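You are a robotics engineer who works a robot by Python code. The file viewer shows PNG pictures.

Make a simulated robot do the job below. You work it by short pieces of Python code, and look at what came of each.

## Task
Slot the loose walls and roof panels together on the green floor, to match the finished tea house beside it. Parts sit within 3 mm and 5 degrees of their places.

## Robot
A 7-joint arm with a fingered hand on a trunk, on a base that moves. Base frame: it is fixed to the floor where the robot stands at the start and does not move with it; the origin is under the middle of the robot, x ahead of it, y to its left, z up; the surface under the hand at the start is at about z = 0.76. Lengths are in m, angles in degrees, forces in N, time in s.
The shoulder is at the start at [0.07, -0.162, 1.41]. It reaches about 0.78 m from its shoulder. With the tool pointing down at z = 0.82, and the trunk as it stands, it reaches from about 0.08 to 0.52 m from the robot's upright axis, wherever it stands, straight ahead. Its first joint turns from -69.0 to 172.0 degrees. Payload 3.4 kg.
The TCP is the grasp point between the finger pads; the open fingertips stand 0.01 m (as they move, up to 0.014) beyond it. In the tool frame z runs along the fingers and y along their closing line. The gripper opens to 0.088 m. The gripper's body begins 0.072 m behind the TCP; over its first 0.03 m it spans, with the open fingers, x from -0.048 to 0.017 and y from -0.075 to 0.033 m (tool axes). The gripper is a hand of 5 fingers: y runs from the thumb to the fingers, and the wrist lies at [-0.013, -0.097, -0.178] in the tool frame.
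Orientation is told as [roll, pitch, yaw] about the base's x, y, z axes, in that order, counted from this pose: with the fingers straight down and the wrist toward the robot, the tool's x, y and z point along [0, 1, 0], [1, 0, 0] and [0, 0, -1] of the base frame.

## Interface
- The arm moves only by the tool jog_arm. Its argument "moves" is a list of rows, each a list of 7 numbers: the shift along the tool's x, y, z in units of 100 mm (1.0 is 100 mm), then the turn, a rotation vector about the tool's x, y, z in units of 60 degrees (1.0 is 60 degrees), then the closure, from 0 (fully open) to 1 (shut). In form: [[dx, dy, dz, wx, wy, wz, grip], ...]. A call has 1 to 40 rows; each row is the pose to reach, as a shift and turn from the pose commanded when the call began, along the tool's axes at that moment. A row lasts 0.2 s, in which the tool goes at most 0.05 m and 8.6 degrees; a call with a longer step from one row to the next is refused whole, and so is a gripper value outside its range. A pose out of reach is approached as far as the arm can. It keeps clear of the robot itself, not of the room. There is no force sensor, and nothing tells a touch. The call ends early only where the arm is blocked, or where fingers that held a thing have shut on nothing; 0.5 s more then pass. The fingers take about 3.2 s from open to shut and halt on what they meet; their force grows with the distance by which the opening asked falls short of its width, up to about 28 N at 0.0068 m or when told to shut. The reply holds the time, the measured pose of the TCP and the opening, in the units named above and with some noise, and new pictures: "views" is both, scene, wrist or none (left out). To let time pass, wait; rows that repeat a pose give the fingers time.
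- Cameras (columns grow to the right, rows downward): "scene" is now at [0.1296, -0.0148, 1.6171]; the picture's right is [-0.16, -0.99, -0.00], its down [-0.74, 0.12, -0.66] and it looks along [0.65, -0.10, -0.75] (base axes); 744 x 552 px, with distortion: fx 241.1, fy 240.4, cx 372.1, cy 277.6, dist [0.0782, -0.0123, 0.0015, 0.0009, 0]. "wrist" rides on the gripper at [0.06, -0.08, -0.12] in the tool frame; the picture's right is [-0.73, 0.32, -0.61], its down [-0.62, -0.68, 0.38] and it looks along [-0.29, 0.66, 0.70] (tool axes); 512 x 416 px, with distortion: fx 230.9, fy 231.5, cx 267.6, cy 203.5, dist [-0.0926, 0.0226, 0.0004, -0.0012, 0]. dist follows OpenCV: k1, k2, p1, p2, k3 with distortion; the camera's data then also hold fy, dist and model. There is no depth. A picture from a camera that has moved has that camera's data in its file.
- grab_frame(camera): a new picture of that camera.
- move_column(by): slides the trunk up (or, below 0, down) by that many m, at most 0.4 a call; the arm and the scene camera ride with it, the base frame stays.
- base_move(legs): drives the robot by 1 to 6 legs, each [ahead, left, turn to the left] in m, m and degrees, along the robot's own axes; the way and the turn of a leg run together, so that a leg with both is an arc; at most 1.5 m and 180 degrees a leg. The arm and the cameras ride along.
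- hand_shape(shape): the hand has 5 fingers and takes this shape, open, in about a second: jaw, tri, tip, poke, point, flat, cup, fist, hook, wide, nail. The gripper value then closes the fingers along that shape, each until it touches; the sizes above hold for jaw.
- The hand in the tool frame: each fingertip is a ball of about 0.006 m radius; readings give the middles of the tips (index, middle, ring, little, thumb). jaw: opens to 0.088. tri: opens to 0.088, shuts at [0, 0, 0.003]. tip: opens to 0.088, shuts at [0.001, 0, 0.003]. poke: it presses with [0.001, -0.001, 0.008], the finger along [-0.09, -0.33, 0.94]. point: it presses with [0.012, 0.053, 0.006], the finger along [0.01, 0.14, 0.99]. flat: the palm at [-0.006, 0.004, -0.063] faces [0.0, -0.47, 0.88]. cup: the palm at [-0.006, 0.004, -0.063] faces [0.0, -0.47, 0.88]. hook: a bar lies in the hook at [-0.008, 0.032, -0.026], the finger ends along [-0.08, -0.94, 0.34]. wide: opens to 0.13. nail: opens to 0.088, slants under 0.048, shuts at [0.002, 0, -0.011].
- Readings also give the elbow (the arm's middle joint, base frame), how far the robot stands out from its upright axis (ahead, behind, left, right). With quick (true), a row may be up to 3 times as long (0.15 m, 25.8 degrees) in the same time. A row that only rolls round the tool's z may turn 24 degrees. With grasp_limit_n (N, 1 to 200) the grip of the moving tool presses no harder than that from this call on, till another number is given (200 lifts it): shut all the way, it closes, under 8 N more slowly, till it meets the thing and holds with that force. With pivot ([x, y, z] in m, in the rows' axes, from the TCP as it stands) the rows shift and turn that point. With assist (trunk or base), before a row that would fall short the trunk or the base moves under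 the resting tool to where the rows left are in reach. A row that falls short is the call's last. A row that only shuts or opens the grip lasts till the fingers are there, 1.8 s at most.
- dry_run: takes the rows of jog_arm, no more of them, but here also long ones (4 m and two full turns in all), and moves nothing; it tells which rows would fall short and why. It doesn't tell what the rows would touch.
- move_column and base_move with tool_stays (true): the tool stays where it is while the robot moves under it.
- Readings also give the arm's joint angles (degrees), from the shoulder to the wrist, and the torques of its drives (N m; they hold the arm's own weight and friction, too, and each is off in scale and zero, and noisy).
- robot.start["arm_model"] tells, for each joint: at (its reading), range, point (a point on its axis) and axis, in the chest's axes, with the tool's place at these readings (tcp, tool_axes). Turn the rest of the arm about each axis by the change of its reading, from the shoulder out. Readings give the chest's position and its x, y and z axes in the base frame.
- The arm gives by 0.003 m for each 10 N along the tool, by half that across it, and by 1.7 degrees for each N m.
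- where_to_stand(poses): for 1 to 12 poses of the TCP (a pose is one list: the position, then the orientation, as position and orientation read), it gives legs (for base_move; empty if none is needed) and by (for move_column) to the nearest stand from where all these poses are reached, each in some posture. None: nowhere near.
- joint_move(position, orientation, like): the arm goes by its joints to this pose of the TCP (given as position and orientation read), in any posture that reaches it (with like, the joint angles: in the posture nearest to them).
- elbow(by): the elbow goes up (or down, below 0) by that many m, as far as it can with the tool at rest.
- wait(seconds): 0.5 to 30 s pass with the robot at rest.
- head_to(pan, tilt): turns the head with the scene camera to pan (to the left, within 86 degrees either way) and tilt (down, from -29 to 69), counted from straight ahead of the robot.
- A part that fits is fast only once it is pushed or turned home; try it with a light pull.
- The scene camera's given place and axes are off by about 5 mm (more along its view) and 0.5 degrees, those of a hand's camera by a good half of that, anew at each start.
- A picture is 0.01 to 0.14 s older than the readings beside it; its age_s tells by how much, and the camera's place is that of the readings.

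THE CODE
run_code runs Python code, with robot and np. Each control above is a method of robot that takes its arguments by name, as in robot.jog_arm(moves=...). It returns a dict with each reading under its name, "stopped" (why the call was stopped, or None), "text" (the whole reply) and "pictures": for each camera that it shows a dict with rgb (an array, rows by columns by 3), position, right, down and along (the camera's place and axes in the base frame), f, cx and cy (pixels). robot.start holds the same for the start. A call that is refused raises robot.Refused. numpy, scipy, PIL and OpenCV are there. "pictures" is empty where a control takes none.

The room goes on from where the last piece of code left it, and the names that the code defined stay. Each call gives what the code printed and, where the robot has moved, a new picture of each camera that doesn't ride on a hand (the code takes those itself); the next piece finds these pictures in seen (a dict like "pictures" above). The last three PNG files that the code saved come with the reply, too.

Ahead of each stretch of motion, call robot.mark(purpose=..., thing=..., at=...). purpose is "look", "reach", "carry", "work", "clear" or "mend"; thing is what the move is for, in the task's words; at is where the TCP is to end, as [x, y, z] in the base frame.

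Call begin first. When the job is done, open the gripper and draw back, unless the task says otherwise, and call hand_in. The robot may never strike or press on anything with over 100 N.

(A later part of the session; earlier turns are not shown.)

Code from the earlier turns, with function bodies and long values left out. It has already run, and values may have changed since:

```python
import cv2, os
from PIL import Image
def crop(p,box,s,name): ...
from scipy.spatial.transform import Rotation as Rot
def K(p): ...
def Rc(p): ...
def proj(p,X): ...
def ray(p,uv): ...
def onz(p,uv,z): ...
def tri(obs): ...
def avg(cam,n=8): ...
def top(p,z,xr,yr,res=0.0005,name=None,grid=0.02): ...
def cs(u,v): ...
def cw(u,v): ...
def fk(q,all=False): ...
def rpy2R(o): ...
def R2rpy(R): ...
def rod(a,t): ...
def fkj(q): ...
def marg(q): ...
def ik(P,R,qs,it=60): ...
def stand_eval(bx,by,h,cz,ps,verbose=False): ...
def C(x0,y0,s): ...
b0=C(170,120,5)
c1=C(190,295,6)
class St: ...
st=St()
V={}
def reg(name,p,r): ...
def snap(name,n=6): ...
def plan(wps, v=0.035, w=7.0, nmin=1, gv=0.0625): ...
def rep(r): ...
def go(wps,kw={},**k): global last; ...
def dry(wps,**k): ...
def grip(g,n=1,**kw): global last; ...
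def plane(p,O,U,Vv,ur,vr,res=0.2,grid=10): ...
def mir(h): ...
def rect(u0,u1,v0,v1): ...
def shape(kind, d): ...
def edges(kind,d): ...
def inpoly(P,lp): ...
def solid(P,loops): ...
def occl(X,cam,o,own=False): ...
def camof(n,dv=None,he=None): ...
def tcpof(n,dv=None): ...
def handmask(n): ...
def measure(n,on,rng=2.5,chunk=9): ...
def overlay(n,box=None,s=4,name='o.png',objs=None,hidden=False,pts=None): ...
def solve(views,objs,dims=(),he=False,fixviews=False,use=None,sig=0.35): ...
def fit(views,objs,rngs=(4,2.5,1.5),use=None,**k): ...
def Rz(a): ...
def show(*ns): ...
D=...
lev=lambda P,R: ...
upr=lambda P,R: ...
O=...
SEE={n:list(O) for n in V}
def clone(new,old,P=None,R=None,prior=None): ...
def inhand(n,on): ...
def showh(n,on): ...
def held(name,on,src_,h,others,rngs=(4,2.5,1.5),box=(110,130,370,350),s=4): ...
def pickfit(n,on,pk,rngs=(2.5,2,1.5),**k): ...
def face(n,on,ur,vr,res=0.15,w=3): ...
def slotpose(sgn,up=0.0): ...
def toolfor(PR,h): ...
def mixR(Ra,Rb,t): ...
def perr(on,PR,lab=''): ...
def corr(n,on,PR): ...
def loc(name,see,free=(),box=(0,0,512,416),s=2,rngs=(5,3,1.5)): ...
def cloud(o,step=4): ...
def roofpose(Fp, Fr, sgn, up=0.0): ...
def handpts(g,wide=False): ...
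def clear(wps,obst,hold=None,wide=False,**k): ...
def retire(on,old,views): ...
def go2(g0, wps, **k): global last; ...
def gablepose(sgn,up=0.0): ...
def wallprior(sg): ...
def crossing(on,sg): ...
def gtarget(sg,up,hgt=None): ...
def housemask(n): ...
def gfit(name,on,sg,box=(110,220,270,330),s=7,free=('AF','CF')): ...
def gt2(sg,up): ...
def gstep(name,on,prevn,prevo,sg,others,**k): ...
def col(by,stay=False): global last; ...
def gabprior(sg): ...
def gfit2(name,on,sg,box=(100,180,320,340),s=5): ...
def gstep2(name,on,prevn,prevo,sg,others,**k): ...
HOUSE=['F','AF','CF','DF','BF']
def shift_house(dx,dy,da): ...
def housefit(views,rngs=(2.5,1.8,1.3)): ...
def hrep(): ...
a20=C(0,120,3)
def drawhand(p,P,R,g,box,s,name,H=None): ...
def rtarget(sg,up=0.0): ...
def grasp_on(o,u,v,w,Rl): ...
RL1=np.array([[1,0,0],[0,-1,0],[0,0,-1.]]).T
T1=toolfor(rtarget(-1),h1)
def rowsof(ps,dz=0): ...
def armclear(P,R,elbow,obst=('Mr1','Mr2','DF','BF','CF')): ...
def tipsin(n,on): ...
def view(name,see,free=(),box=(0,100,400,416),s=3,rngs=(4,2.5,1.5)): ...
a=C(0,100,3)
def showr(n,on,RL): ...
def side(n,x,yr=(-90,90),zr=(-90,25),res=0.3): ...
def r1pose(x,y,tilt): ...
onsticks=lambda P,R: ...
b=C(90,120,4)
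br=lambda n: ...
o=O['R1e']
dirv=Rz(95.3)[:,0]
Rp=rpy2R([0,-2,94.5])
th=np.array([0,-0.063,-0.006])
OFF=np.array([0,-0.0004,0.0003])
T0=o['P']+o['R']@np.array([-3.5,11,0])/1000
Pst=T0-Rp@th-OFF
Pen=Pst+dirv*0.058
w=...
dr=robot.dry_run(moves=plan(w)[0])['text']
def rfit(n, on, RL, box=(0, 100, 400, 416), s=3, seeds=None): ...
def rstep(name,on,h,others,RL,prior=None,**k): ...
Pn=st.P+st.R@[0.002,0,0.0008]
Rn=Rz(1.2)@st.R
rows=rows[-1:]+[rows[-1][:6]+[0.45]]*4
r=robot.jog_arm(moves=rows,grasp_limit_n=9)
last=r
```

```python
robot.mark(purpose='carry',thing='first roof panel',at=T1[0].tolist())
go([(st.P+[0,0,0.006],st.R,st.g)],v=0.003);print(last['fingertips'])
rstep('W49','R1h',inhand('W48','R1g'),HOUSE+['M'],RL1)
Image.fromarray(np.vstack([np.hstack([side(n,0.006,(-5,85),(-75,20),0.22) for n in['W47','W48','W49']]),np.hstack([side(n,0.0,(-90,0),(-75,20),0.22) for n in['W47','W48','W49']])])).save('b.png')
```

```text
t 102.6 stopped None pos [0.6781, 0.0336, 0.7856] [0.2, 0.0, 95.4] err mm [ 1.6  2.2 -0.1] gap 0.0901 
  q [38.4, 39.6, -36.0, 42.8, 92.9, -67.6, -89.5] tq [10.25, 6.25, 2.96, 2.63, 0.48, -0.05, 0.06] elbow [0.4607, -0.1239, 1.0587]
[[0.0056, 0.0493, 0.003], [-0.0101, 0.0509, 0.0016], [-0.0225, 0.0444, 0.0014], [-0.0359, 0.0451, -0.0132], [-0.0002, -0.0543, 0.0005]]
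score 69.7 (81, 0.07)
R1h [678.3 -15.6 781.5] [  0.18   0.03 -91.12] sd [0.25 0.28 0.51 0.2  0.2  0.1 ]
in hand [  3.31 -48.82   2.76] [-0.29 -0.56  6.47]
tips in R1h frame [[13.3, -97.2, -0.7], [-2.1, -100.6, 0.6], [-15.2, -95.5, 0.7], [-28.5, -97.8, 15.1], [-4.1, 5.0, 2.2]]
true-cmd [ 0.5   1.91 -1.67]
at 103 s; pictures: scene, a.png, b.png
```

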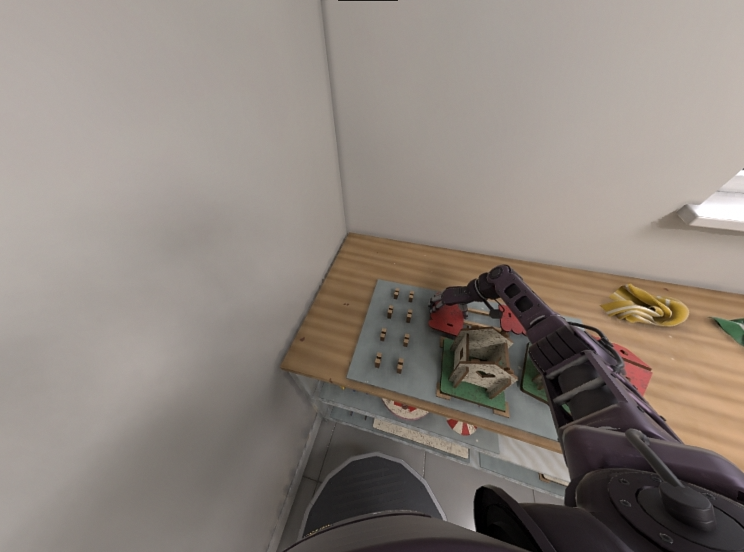

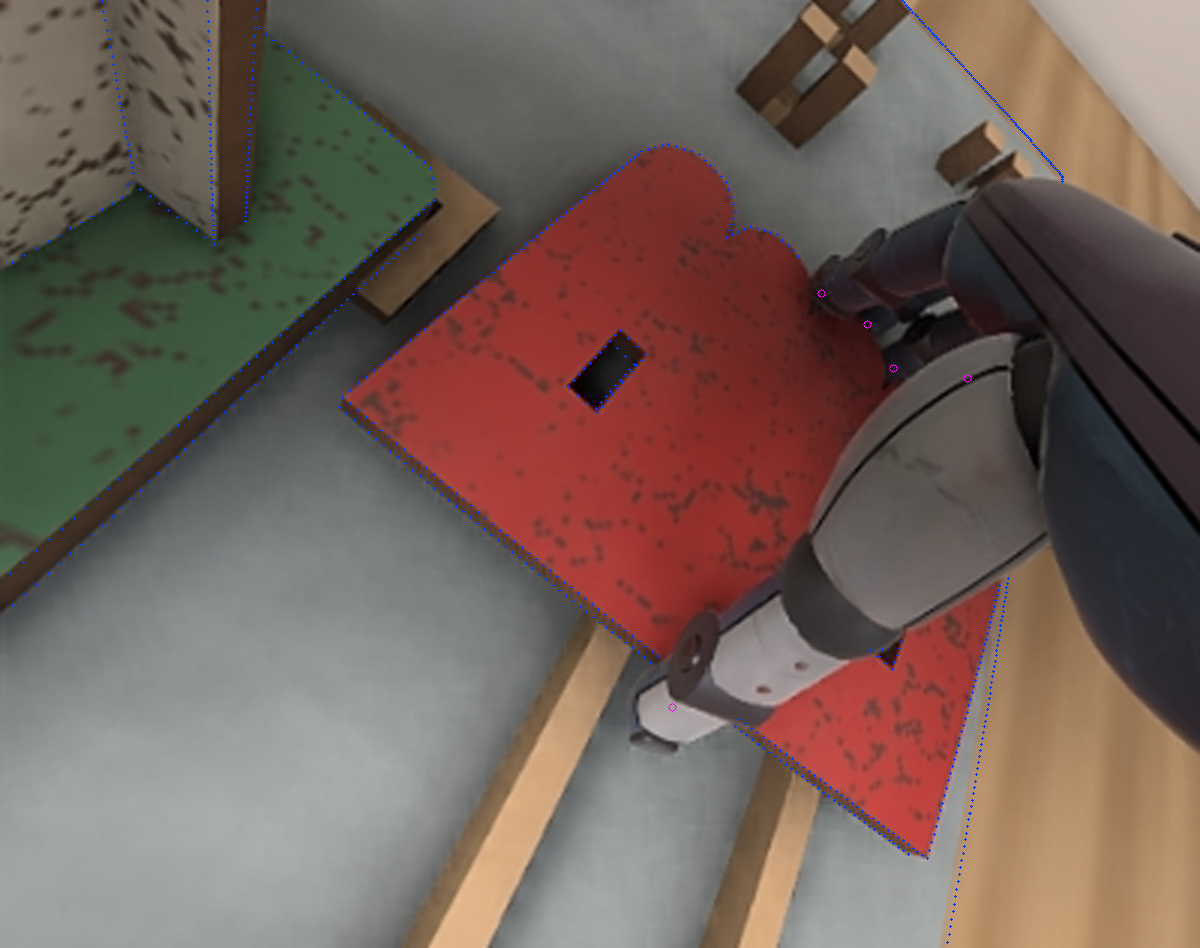

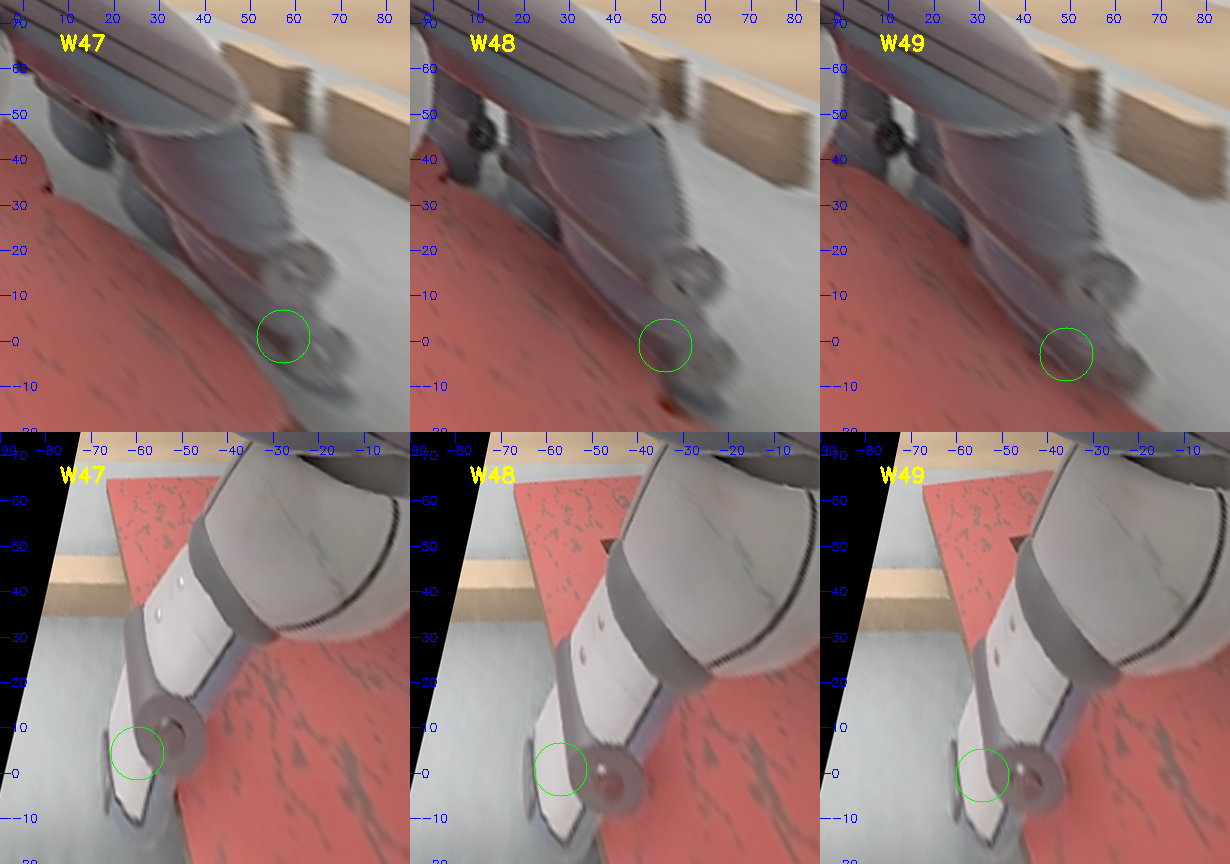

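```python
go([(st.P+[0,0,0.010],st.R,st.g)],v=0.004);print(last['fingertips'])
rstep('W50','R1i',inhand('W49','R1h'),HOUSE+['M'],RL1,seeds=[(0,0,0),(3,0,0),(-3,0,0),(0,-4,0),(0,-9,0),(-6,-9,0),(-12,-9,0)])
```

```text
t 103.7 stopped None pos [0.6764, 0.0322, 0.7979] [0.1, 0.0, 95.4] err mm [-0.1  0.8  2.2] gap 0.0778 
  q [37.6, 41.4, -35.8, 47.1, 92.8, -68.0, -86.6] tq [8.89, 5.37, 2.32, 1.23, 0.08, -0.11, -0.01] elbow [0.4589, -0.1314, 1.0616]
[[0.0048, 0.0357, 0.0061], [-0.0101, 0.044, 0.002], [-0.0232, 0.0438, 0.001], [-0.0362, 0.0414, -0.0121], [0.0, -0.0363, 0.0044]]
score 24.3 (36, 0.08)
R1i [680.  -16.9 782.3] [  0.23   0.03 -91.24] sd [0.13 0.21 0.49 0.38 0.36 0.13]
in hand [  1.02 -48.31  15.48] [ 0.08 -0.2   6.72]
tips in R1i frame [[13.6, -83.0, 9.5], [-0.3, -93.0, 13.6], [-13.3, -94.3, 14.6], [-26.6, -93.4, 27.6], [0.4, -12.0, 11.1]]
true-cmd [-0.12 -0.11  2.18]
at 104 s; pictures: scene, a.png
```

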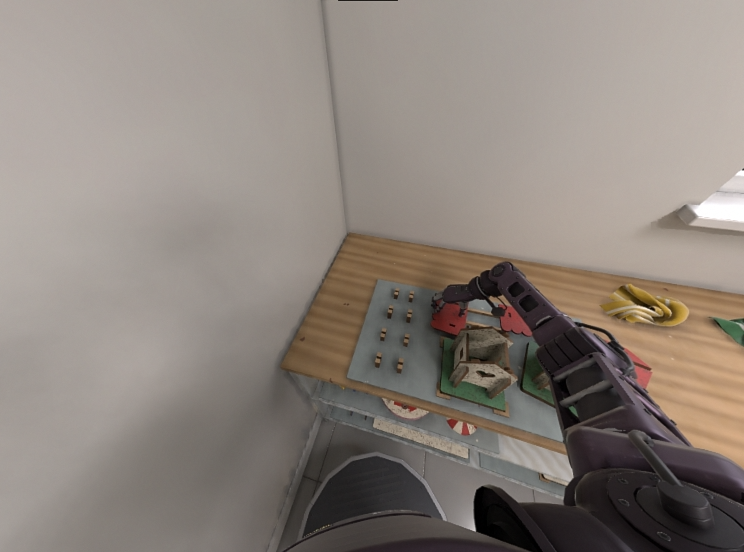

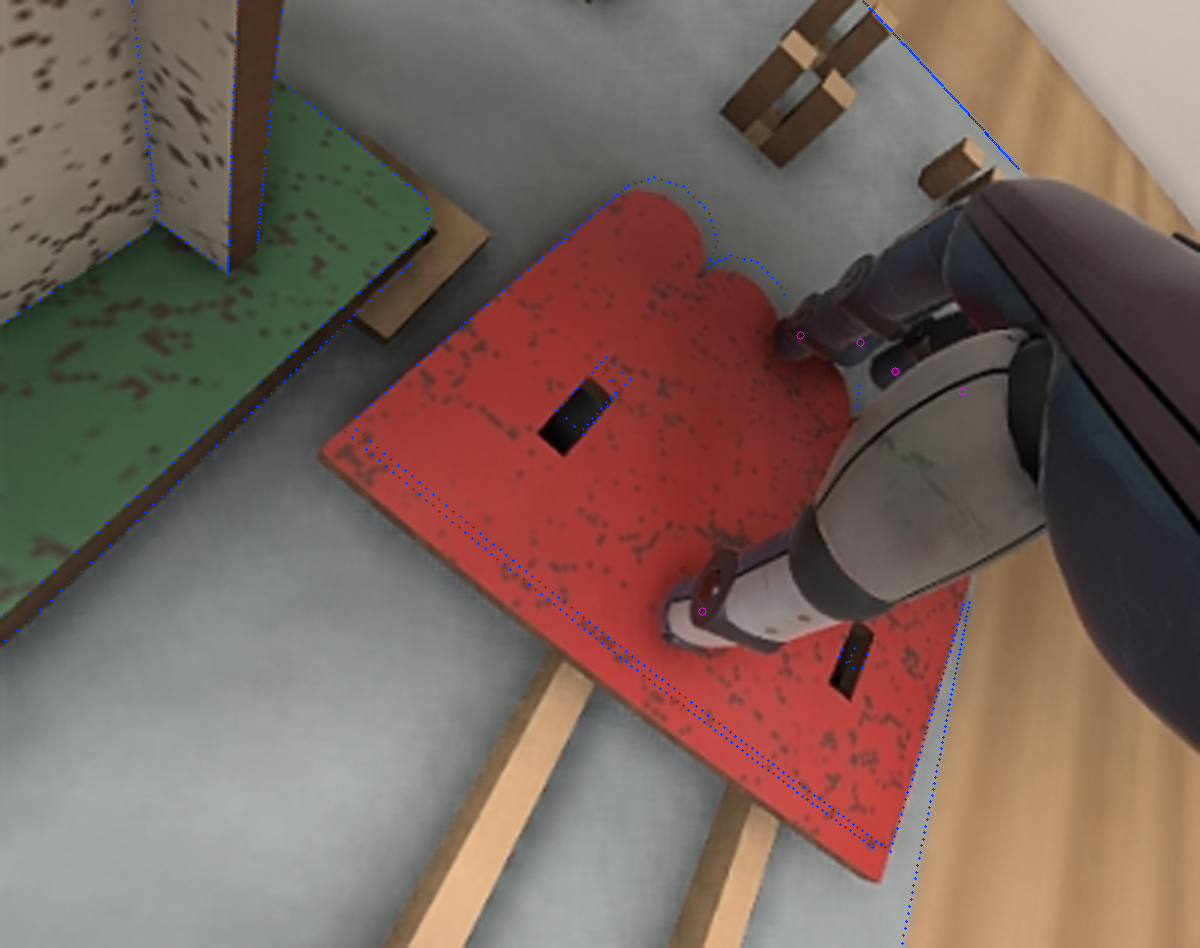

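```python
O['R1i']['prior']=onsticks
pickfit('W50','R1i',[((70.3,0,2.8),a(320,452)),((-70.3,0,2.8),a(881,881)),((42,-35.4,2.8),a(575,416)),((42.2,-83.5,2.8),a(695,281))],rngs=(2,1.5,1.2));tipsin('W50','R1i')
o=O['R1i'];ST=np.array([[0.6756,-0.1249,0.779],[0.683,-0.1235,0.779],[0.6573,0.0736,0.779],[0.6640,0.0755,0.779],[0.7243,-0.1215,0.779],[0.706,0.078,0.779]])
print(((ST-o['P'])@o['R']*1000).round(1))
Image.fromarray(np.vstack([np.hstack([side(n,0.006,(-5,85),(-75,20),0.22) for n in['W45','W46','W50']]),np.hstack([side(n,0.0,(-90,0),(-75,20),0.22) for n in['W45','W46','W50']])])).save('b.png')
```

```text
{('W50', 'R1i'): (86, 0.06), ('W50', 'F'): (130, 0.04), ('W50', 'AF'): (73, 0.12), ('W50', 'DF'): (15, 0.22), ('W50', 'M'): (7, 0.21)}
R1i [679.8 -23.4 782.2] [  0.     0.02 -91.27] sd [0.07 0.1  0.19 0.05 0.05 0.05]
in hand [  1.78 -54.82  15.29] [   7.3  -123.67 -123.91]
tips in R1i frame [[13.6, -89.5, 9.4], [-0.2, -99.5, 13.5], [-13.2, -100.8, 14.5], [-26.4, -100.0, 27.6], [0.4, -18.6, 10.9]]
[[   2.   101.6   -3.2]
 [  -5.4  100.    -3.2]
 [  24.7  -96.5   -3.3]
 [  18.   -98.5   -3.3]
 [ -46.7   97.1   -3.2]
 [ -23.9 -102.    -3.3]]
at 104 s; pictures: b.png
```

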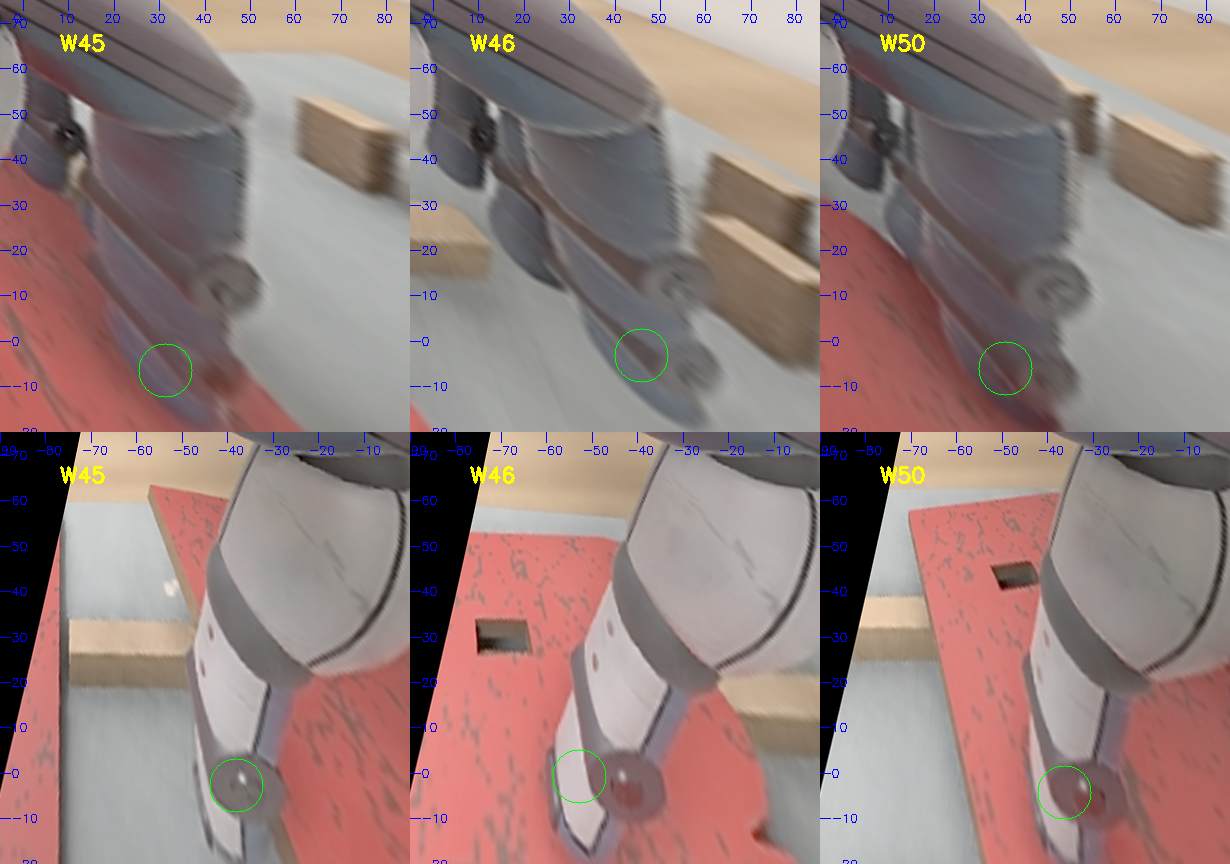

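```python
OFF=np.array([0.0,0.0012,-0.0006]);Rp=rpy2R([0,-1,95.3]);th=np.array([0,-0.063,-0.006])
T0=o['P']+o['R']@np.array([-3.8,11,0])/1000;T0[2]=0.7818+0.001
Pst=T0-Rp@th-OFF;Pen=Pst+dirv*0.0105;Pen[2]=0.7818-0.0028-OFF[2];print(Pst,Pen)
w=[(st.P+[0,0,0.004],st.R,0.33,0.01),(Pst+[0,0,0.016],Rp,0.12,0.025),(Pst,Rp,0.12,0.01),(Pen,Rp,0.17,0.007)]
dr=robot.dry_run(moves=plan(w)[0])['text'];print(dr)
if dr.startswith('every'):
    robot.mark(purpose='mend',thing='first roof panel',at=Pen.tolist())
    go(w,kw=dict(grasp_limit_n=3));print(last['fingertips'])
    rstep('W51','R1j',(np.array([0.003,-0.053,-0.003]),Rz(6.5)@RL1.T),HOUSE+['M'],RL1,prior=onsticks)
```

```text
[0.6775 0.0271 0.7785] [0.6766 0.0376 0.7796]
every row is in reach
fingertips at the last pose, as now bent (base frame): [[0.668, 0.073, 0.774], [0.682, 0.083, 0.777], [0.695, 0.084, 0.779], [0.708, 0.082, 0.792], [0.68, 0.002, 0.775]]
t 106.1 stopped None pos [0.6764, 0.0378, 0.7798] [-0.1, -0.7, 95.5] err mm [-0.2  0.2  0.2] gap 0.1093 
  q [38.3, 38.4, -35.2, 41.3, 92.7, -67.1, -90.8] tq [10.07, 5.97, 2.91, 2.33, 0.52, -0.02, 0.01] elbow [0.4598, -0.1185, 1.0548]
[[0.0045, 0.0576, -0.0028], [-0.0092, 0.0615, -0.0034], [-0.0229, 0.0606, -0.0057], [-0.0358, 0.0562, -0.0219], [-0.0007, -0.06, -0.004]]
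score 74.4 (89, 0.08)
R1j [678.1 -13.3 781.6] [ -0.    -0.   -92.04] sd [0.11 0.15 0.21 0.05 0.05 0.08]
in hand [  2.76 -51.57  -2.68] [0.78 0.2  7.55]
tips in R1j frame [[16.1, -108.0, 1.6], [3.0, -113.6, 2.3], [-10.7, -114.5, 4.6], [-24.0, -111.6, 20.8], [-4.5, 7.9, 1.2]]
true-cmd [-0.66  0.74  0.06]
at 106 s; pictures: scene, a.png
```

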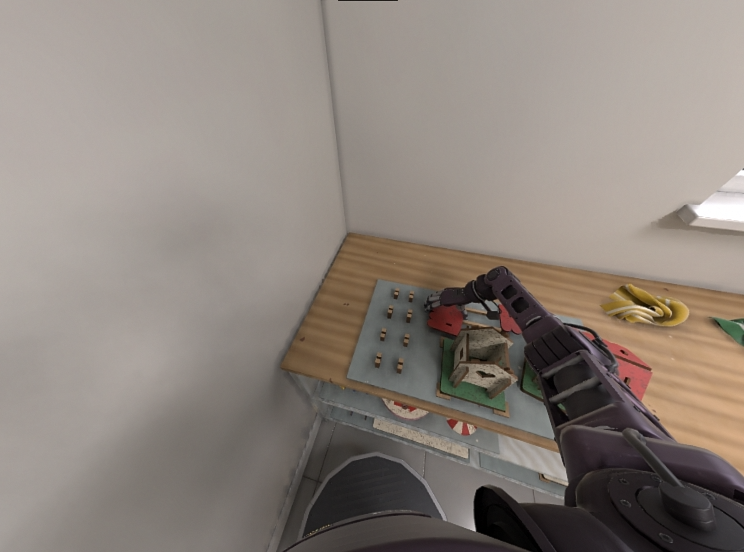

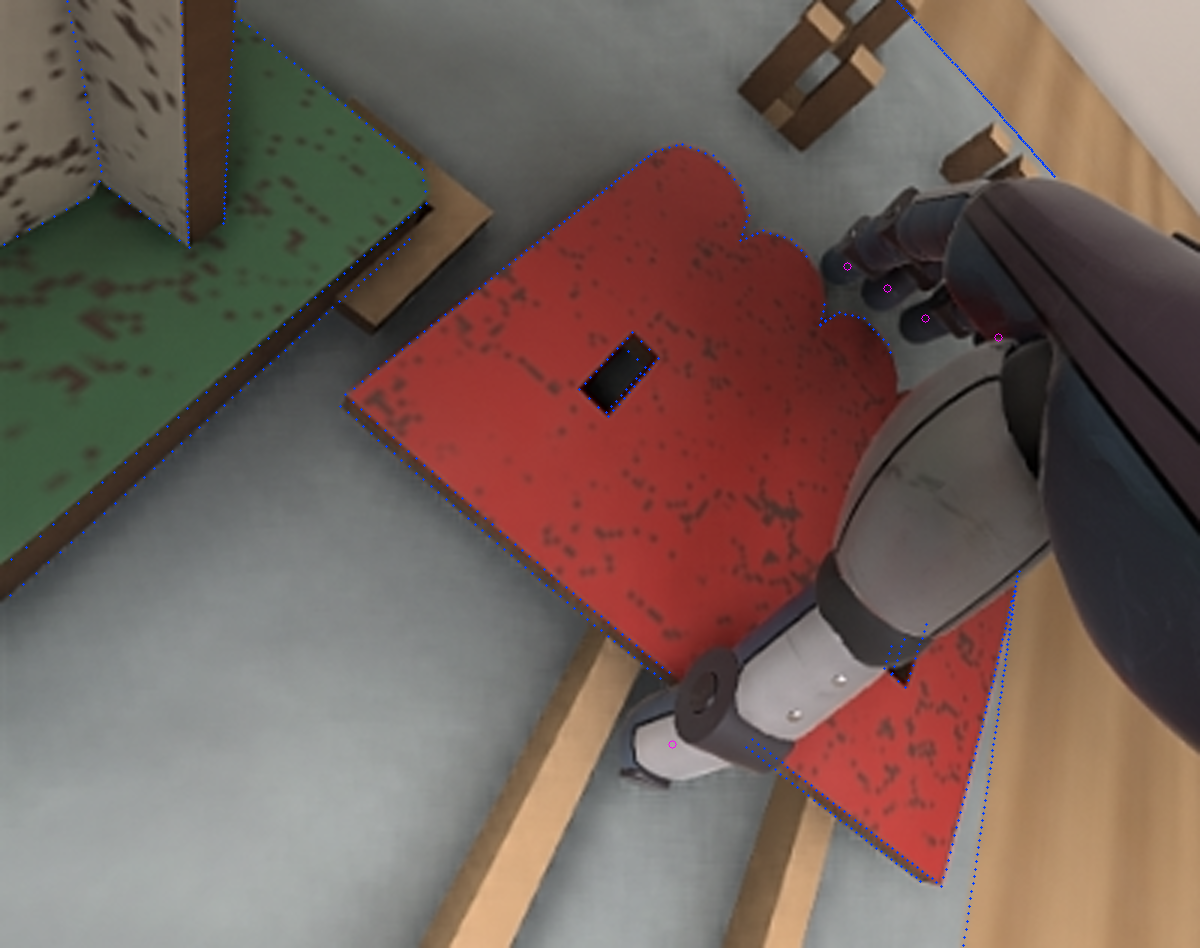

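```python
Pn=st.P+st.R@[-0.001,-0.0012,0.0005]
row=plan([(Pn,st.R,0.18)])[0][-1];rows=[row]+[row[:6]+[0.40]]*4
r=robot.jog_arm(moves=rows,grasp_limit_n=3);last=r;st.P,st.g=Pn,0.40;rep(r);print(r['fingertips'])
rstep('W52','R1k',(np.array([0.003,-0.047,-0.003]),Rz(7)@RL1.T),HOUSE+['M'],RL1,prior=onsticks)
def sides(ns): Image.fromarray(np.vstack([np.hstack([side(n,0.006,(-5,85),(-75,20),0.22) for n in ns]),np.hstack([side(n,0.0,(-90,0),(-75,20),0.22) for n in ns])])).save('b.png')
sides(['W48','W51','W52'])
```

```text
t 107.7 stopped None pos [0.6773, 0.037, 0.779] [-0.1, -0.8, 95.5] err mm [-0.4  0.5 -0.1] gap 0.0933 
  q [38.7, 38.0, -35.1, 40.1, 92.7, -67.4, -91.7] tq [10.2, 5.69, 2.34, 2.62, 0.32, 0.06, 0.06] elbow [0.4602, -0.1143, 1.0575]
[[0.0051, 0.0508, 0.0025], [-0.0086, 0.0534, 0.0019], [-0.0226, 0.0464, 0.0002], [-0.0351, 0.0445, -0.014], [0.0015, -0.0528, 0.0005]]
score 69.0 (84, 0.08)
R1k [677.9 -10.4 781.7] [ -0.01  -0.   -91.88] sd [0.13 0.19 0.22 0.05 0.05 0.09]
in hand [  3.89 -47.49  -3.15] [0.84 0.14 7.37]
tips in R1k frame [[13.8, -97.4, -4.2], [0.5, -101.7, -3.5], [-14.2, -96.5, -1.9], [-26.8, -96.1, 12.3], [-3.1, 4.9, -3.7]]
true-cmd [-0.45  0.74  0.15]
at 108 s; pictures: scene, a.png, b.png
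```

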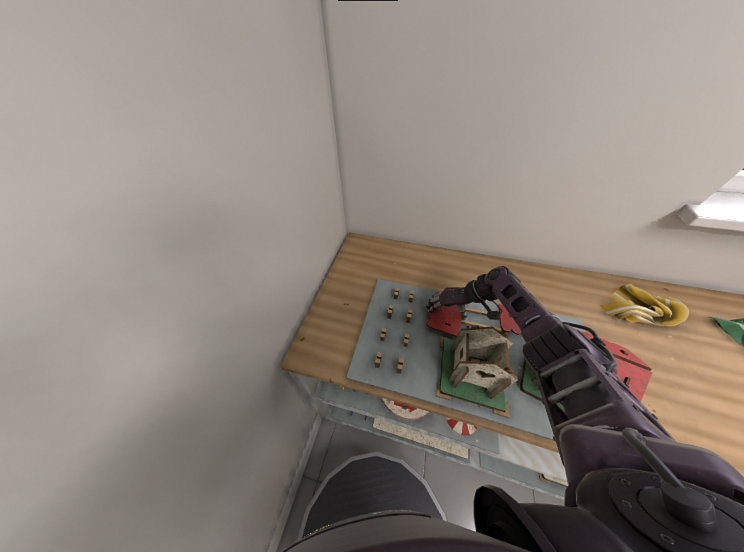

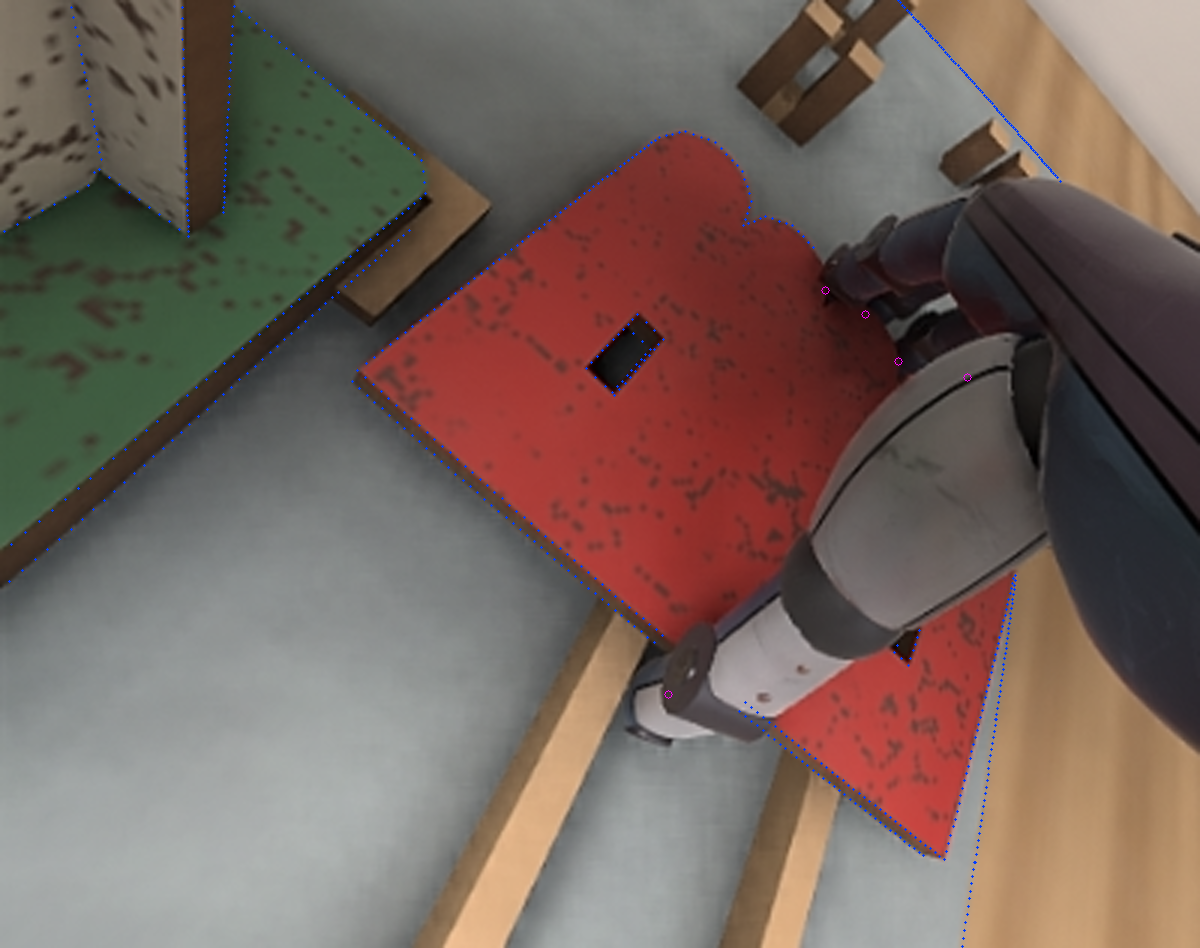

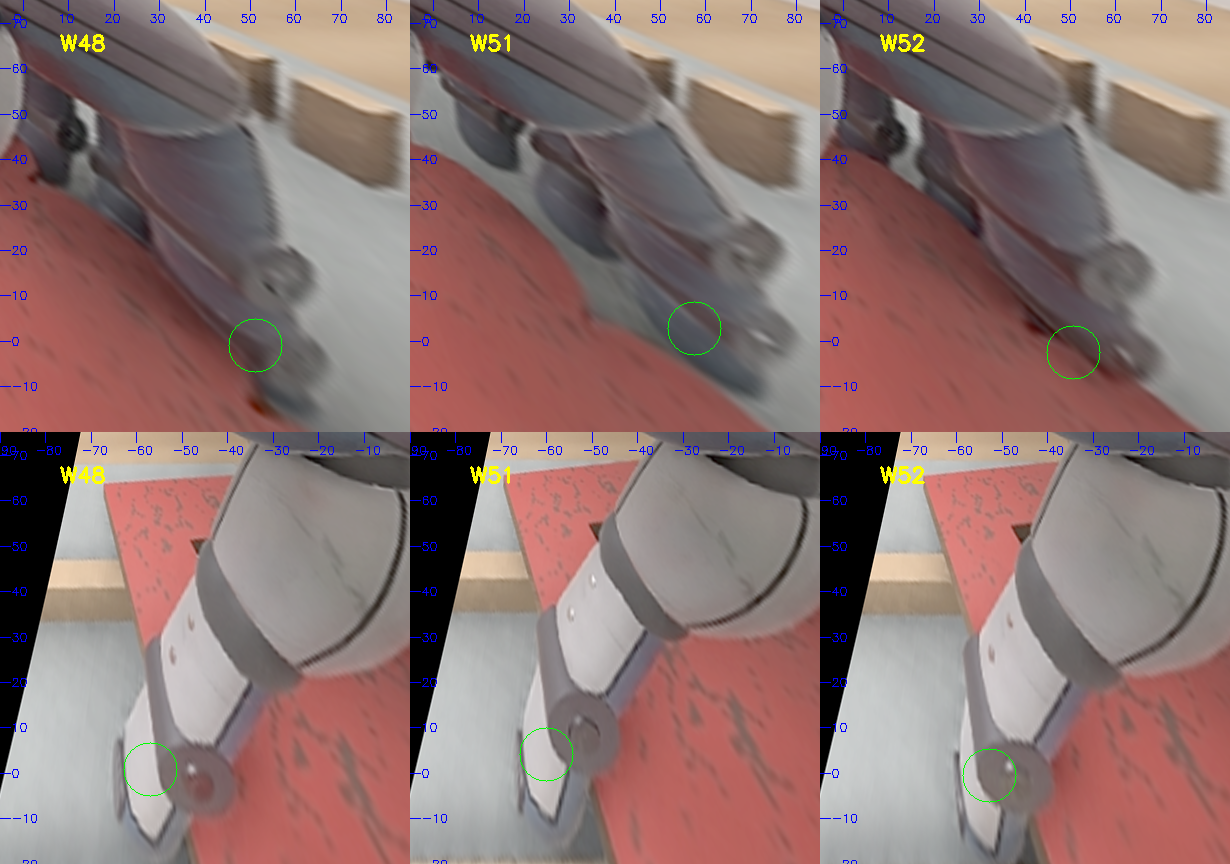

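```python
robot.mark(purpose='carry',thing='first roof panel',at=T1[0].tolist())
go([(st.P+[0,0,0.014],st.R,st.g)],v=0.004);print(last['fingertips'])
rstep('W53','R1l',inhand('W52','R1k'),HOUSE+['M'],RL1,seeds=[(0,0,0),(3,0,0),(-3,0,0),(0,-4,0),(0,-13,0),(-6,-13,0),(6,-13,0)]);sides(['W51','W52','W53'])
```

```text
t 108.7 stopped None pos [0.6768, 0.0361, 0.7942] [0.1, -1.2, 95.4] err mm [-0.9 -0.4  1.1] gap 0.0926 
  q [37.9, 39.9, -34.7, 44.6, 92.9, -68.1, -88.6] tq [10.24, 6.29, 3.12, 2.73, 0.54, -0.09, 0.1] elbow [0.4606, -0.1255, 1.057]
[[0.0051, 0.0508, 0.0025], [-0.0086, 0.0534, 0.0019], [-0.0226, 0.0464, 0.0002], [-0.0351, 0.0445, -0.014], [-0.0003, -0.0532, -0.0004]]
score 70.3 (82, 0.07)
R1l [678.9 -10.8 794.5] [  1.6    0.75 -91.55] sd [0.15 0.21 0.41 0.19 0.19 0.1 ]
in hand [  3.38 -47.35  -2.44] [ 0.66 -1.66  7.04]
tips in R1l frame [[13.9, -97.2, -3.6], [0.6, -101.5, -3.3], [-14.2, -96.3, -2.1], [-27.3, -95.8, 11.7], [-4.3, 5.3, -2.2]]
true-cmd [0.1  0.22 0.11]
at 109 s; pictures: scene, a.png, b.png
```

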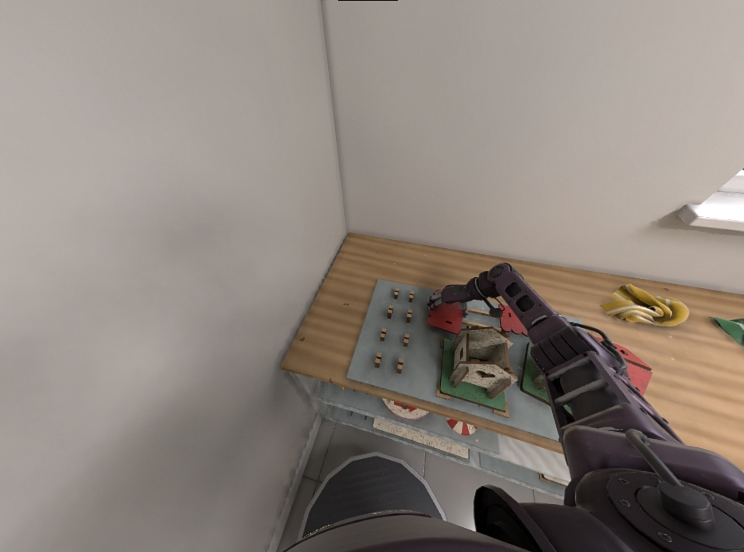

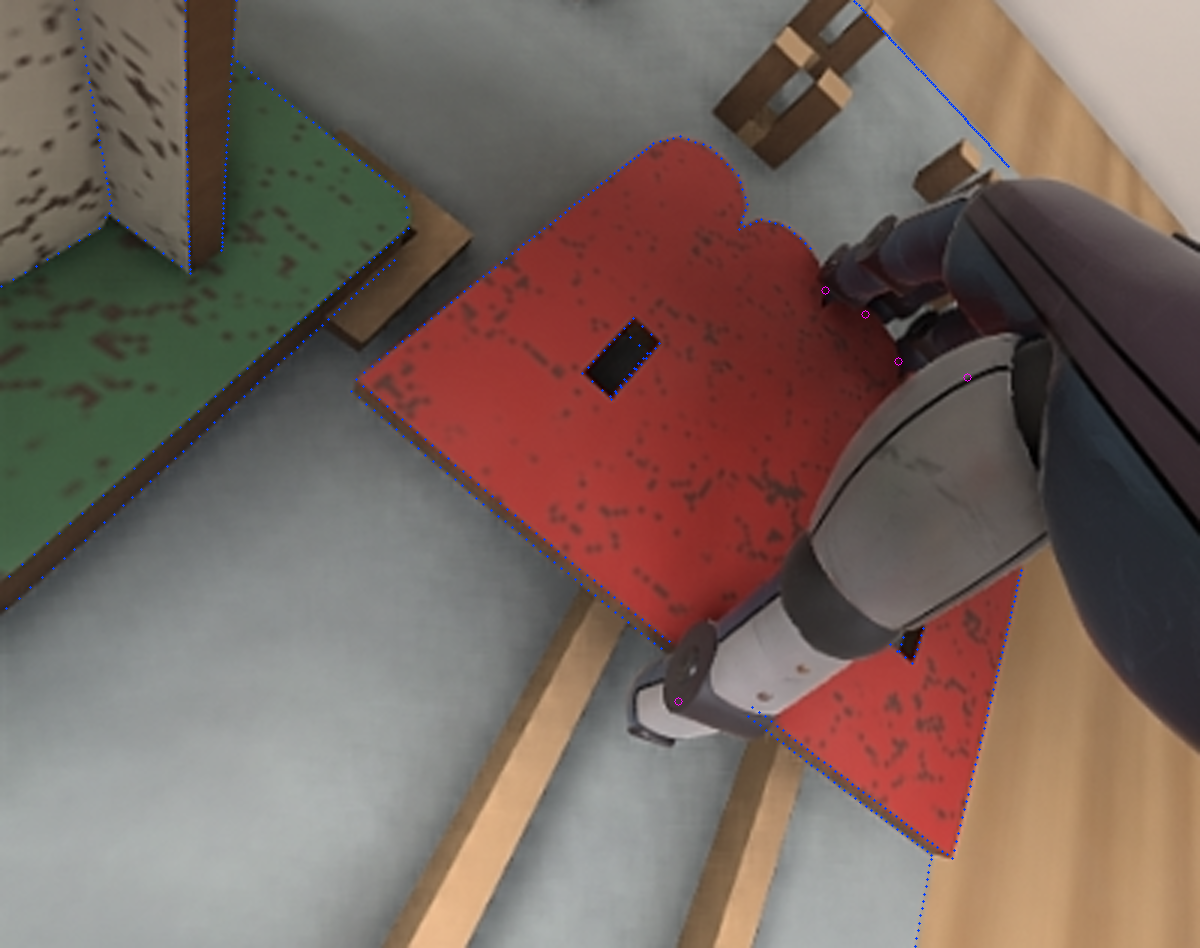

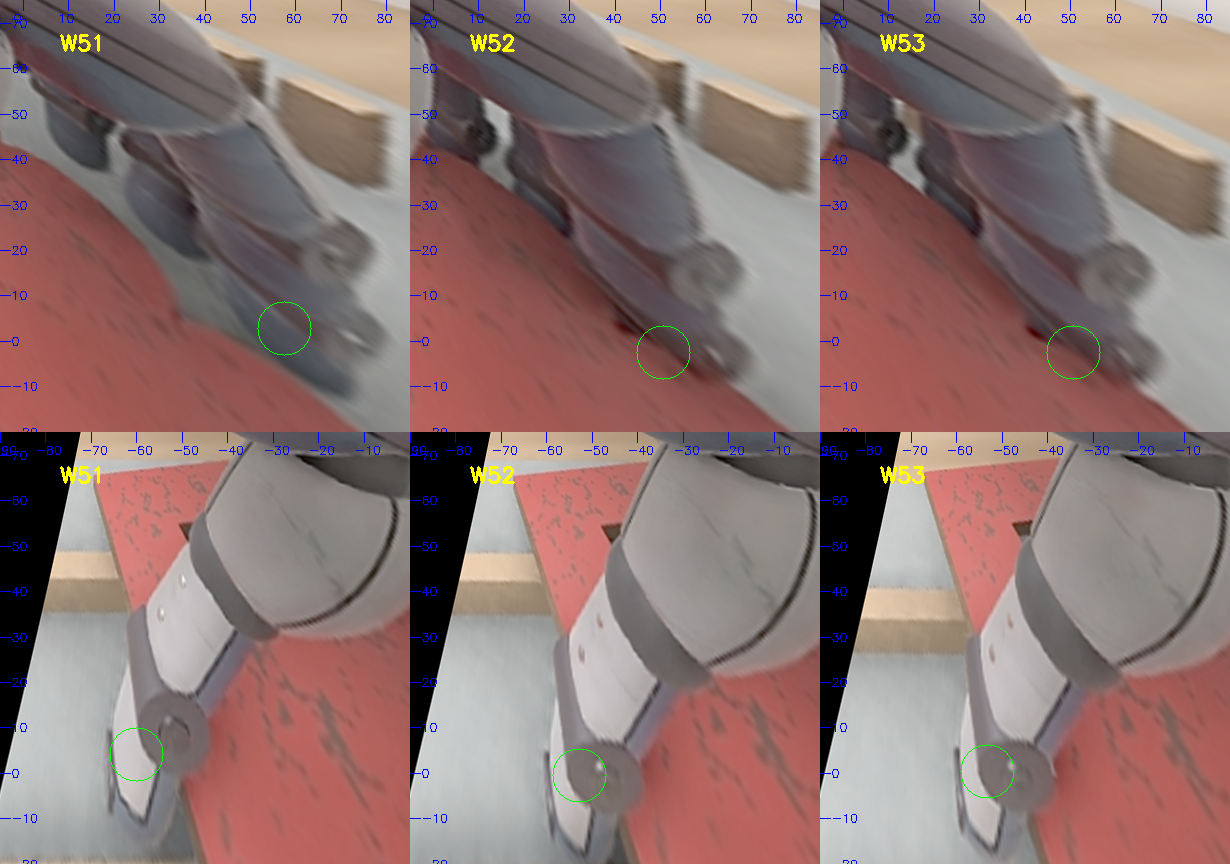

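```python
h1=inhand('W53','R1l');OFF=np.array([0.0,0.0003,0.0]);Ph,Rh=toolfor(rtarget(-1,0.019),h1);Pu,_=toolfor(rtarget(-1,0.034),h1);print(Ph,R2rpy(Rh))
w=[([0.675,0.04,0.90],mixR(st.R,Rh,0.55),st.g),(Pu+[0.125,0.012,0.002],mixR(st.R,Rh,0.93),st.g),(Pu+[0.015,0,0],Rh,st.g),(Ph-OFF,Rh,st.g,0.009)]
kk=dict(v=0.02,w=5)
clear(w,['DF','BF','AF','CF','Mr1','Mr2'],('roof',h1),wide=True,**kk)
dr=robot.dry_run(moves=plan(w+[(toolfor(rtarget(-1,-0.005),h1)[0],Rh,st.g)],**kk)[0])['text'];print(dr)
```

```text
[ 0.5156 -0.0018  0.9261] [  6.4706  33.9413 102.9646]
clearance hand/part: 34DF/32AF 38DF/32AF 50DF/32AF 66DF/32AF 86DF/32AF 99AF/35AF 98AF/39DF 82AF/32DF 66AF/26DF 49DF/26DF 36DF/25DF 26DF/25DF 26DF/24BF 30DF/23BF 31DF/20BF 29DF/14BF 27DF/9BF
every row is in reach
fingertips at the last pose, as now bent (base frame): [[0.502, 0.024, 0.877], [0.515, 0.028, 0.874], [0.53, 0.026, 0.879], [0.543, 0.034, 0.89], [0.526, -0.058, 0.936]]
at 109 s; pictures: scene
```

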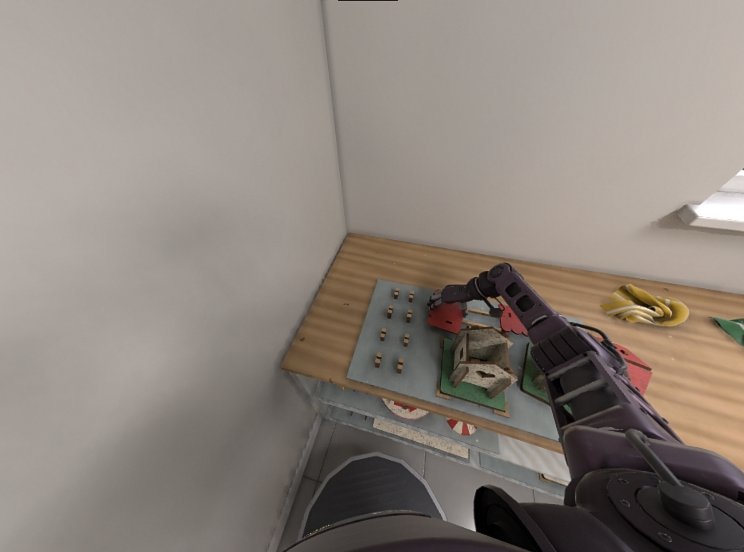

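```python
go(w[:2],**kk);print(last['fingertips'])
rstep('W54','R1m',h1,HOUSE+['M','R2'],RL1,seeds=[(0,0,0),(3,0,0),(-3,0,0)])
h=inhand('W54','R1m')
if not last['stopped'] and np.linalg.norm(h[0]-h1[0])<0.003 and Rot.from_matrix(h[1]@h1[1].T).magnitude()<0.06:
    h1=h;Ph,Rh=toolfor(rtarget(-1,0.018),h1);Pu,_=toolfor(rtarget(-1,0.034),h1)
    go([(Pu+[0.015,0,0],Rh,st.g),(Ph-OFF,Rh,st.g,0.009)],**kk)
    rstep('W55','R1n',h1,HOUSE+['M'],RL1,seeds=[(0,0,0),(3,0,0),(-3,0,0)]);perr('R1n',rtarget(-1))
```

```text
t 111.0 stopped None pos [0.6392, 0.0178, 0.9417] [5.9, 31.4, 102.1] err mm [-0.7 -1.   1.3] gap 0.0926 
  q [72.6, 56.1, -82.9, 83.4, 88.6, -81.0, -43.1] tq [11.0, 2.35, 5.15, 0.16, 0.03, -0.06, -0.01] elbow [0.5021, -0.1633, 1.1881]
[[0.0051, 0.0508, 0.0025], [-0.0086, 0.0534, 0.0019], [-0.0226, 0.0464, 0.0002], [-0.0351, 0.0445, -0.014], [-0.0003, -0.0532, -0.0004]]
score 70.1 (86, 0.13)
R1m [645.8 -18.5 968.8] [  0.06 -32.46 -86.01] sd [0.11 0.13 0.26 0.19 0.17 0.06]
in hand [  3.26 -47.28  -2.5 ] [ 0.72 -1.71  6.97]
tips in R1m frame [[13.9, -97.2, -3.5], [0.6, -101.4, -3.3], [-14.2, -96.1, -2.1], [-27.3, -95.6, 11.7], [-4.2, 5.4, -2.3]]
true-cmd [0.57 1.36 1.39]
t 112.9 stopped None pos [0.5151, -0.0027, 0.9257] [6.2, 34.0, 102.8] err mm [-0.5  0.1  0.4] gap 0.0926 
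  q [81.5, 67.2, -104.4, 117.0, 82.6, -70.9, -19.3] tq [7.83, 1.32, 4.45, 0.93, 0.02, 0.1, -0.02] elbow [0.4789, -0.2149, 1.2134]
score 66.3 (85, 0.13)
R1n [521.1 -37.9 954. ] [  0.01 -35.07 -85.42] sd [0.12 0.15 0.28 0.2  0.17 0.08]
in hand [  3.16 -47.31  -2.56] [ 0.77 -1.62  6.94]
tips in R1n frame [[13.9, -97.2, -3.5], [0.6, -101.4, -3.3], [-14.2, -96.2, -2.1], [-27.2, -95.6, 11.8], [-4.1, 5.4, -2.3]]
true-cmd [-0.15  2.16 -0.1 ]
 R1n off target mm (u,v,w) [-0.13 -1.57 19.07] deg [0.07 0.07 0.08]
at 113 s; pictures: scene, a.png
```

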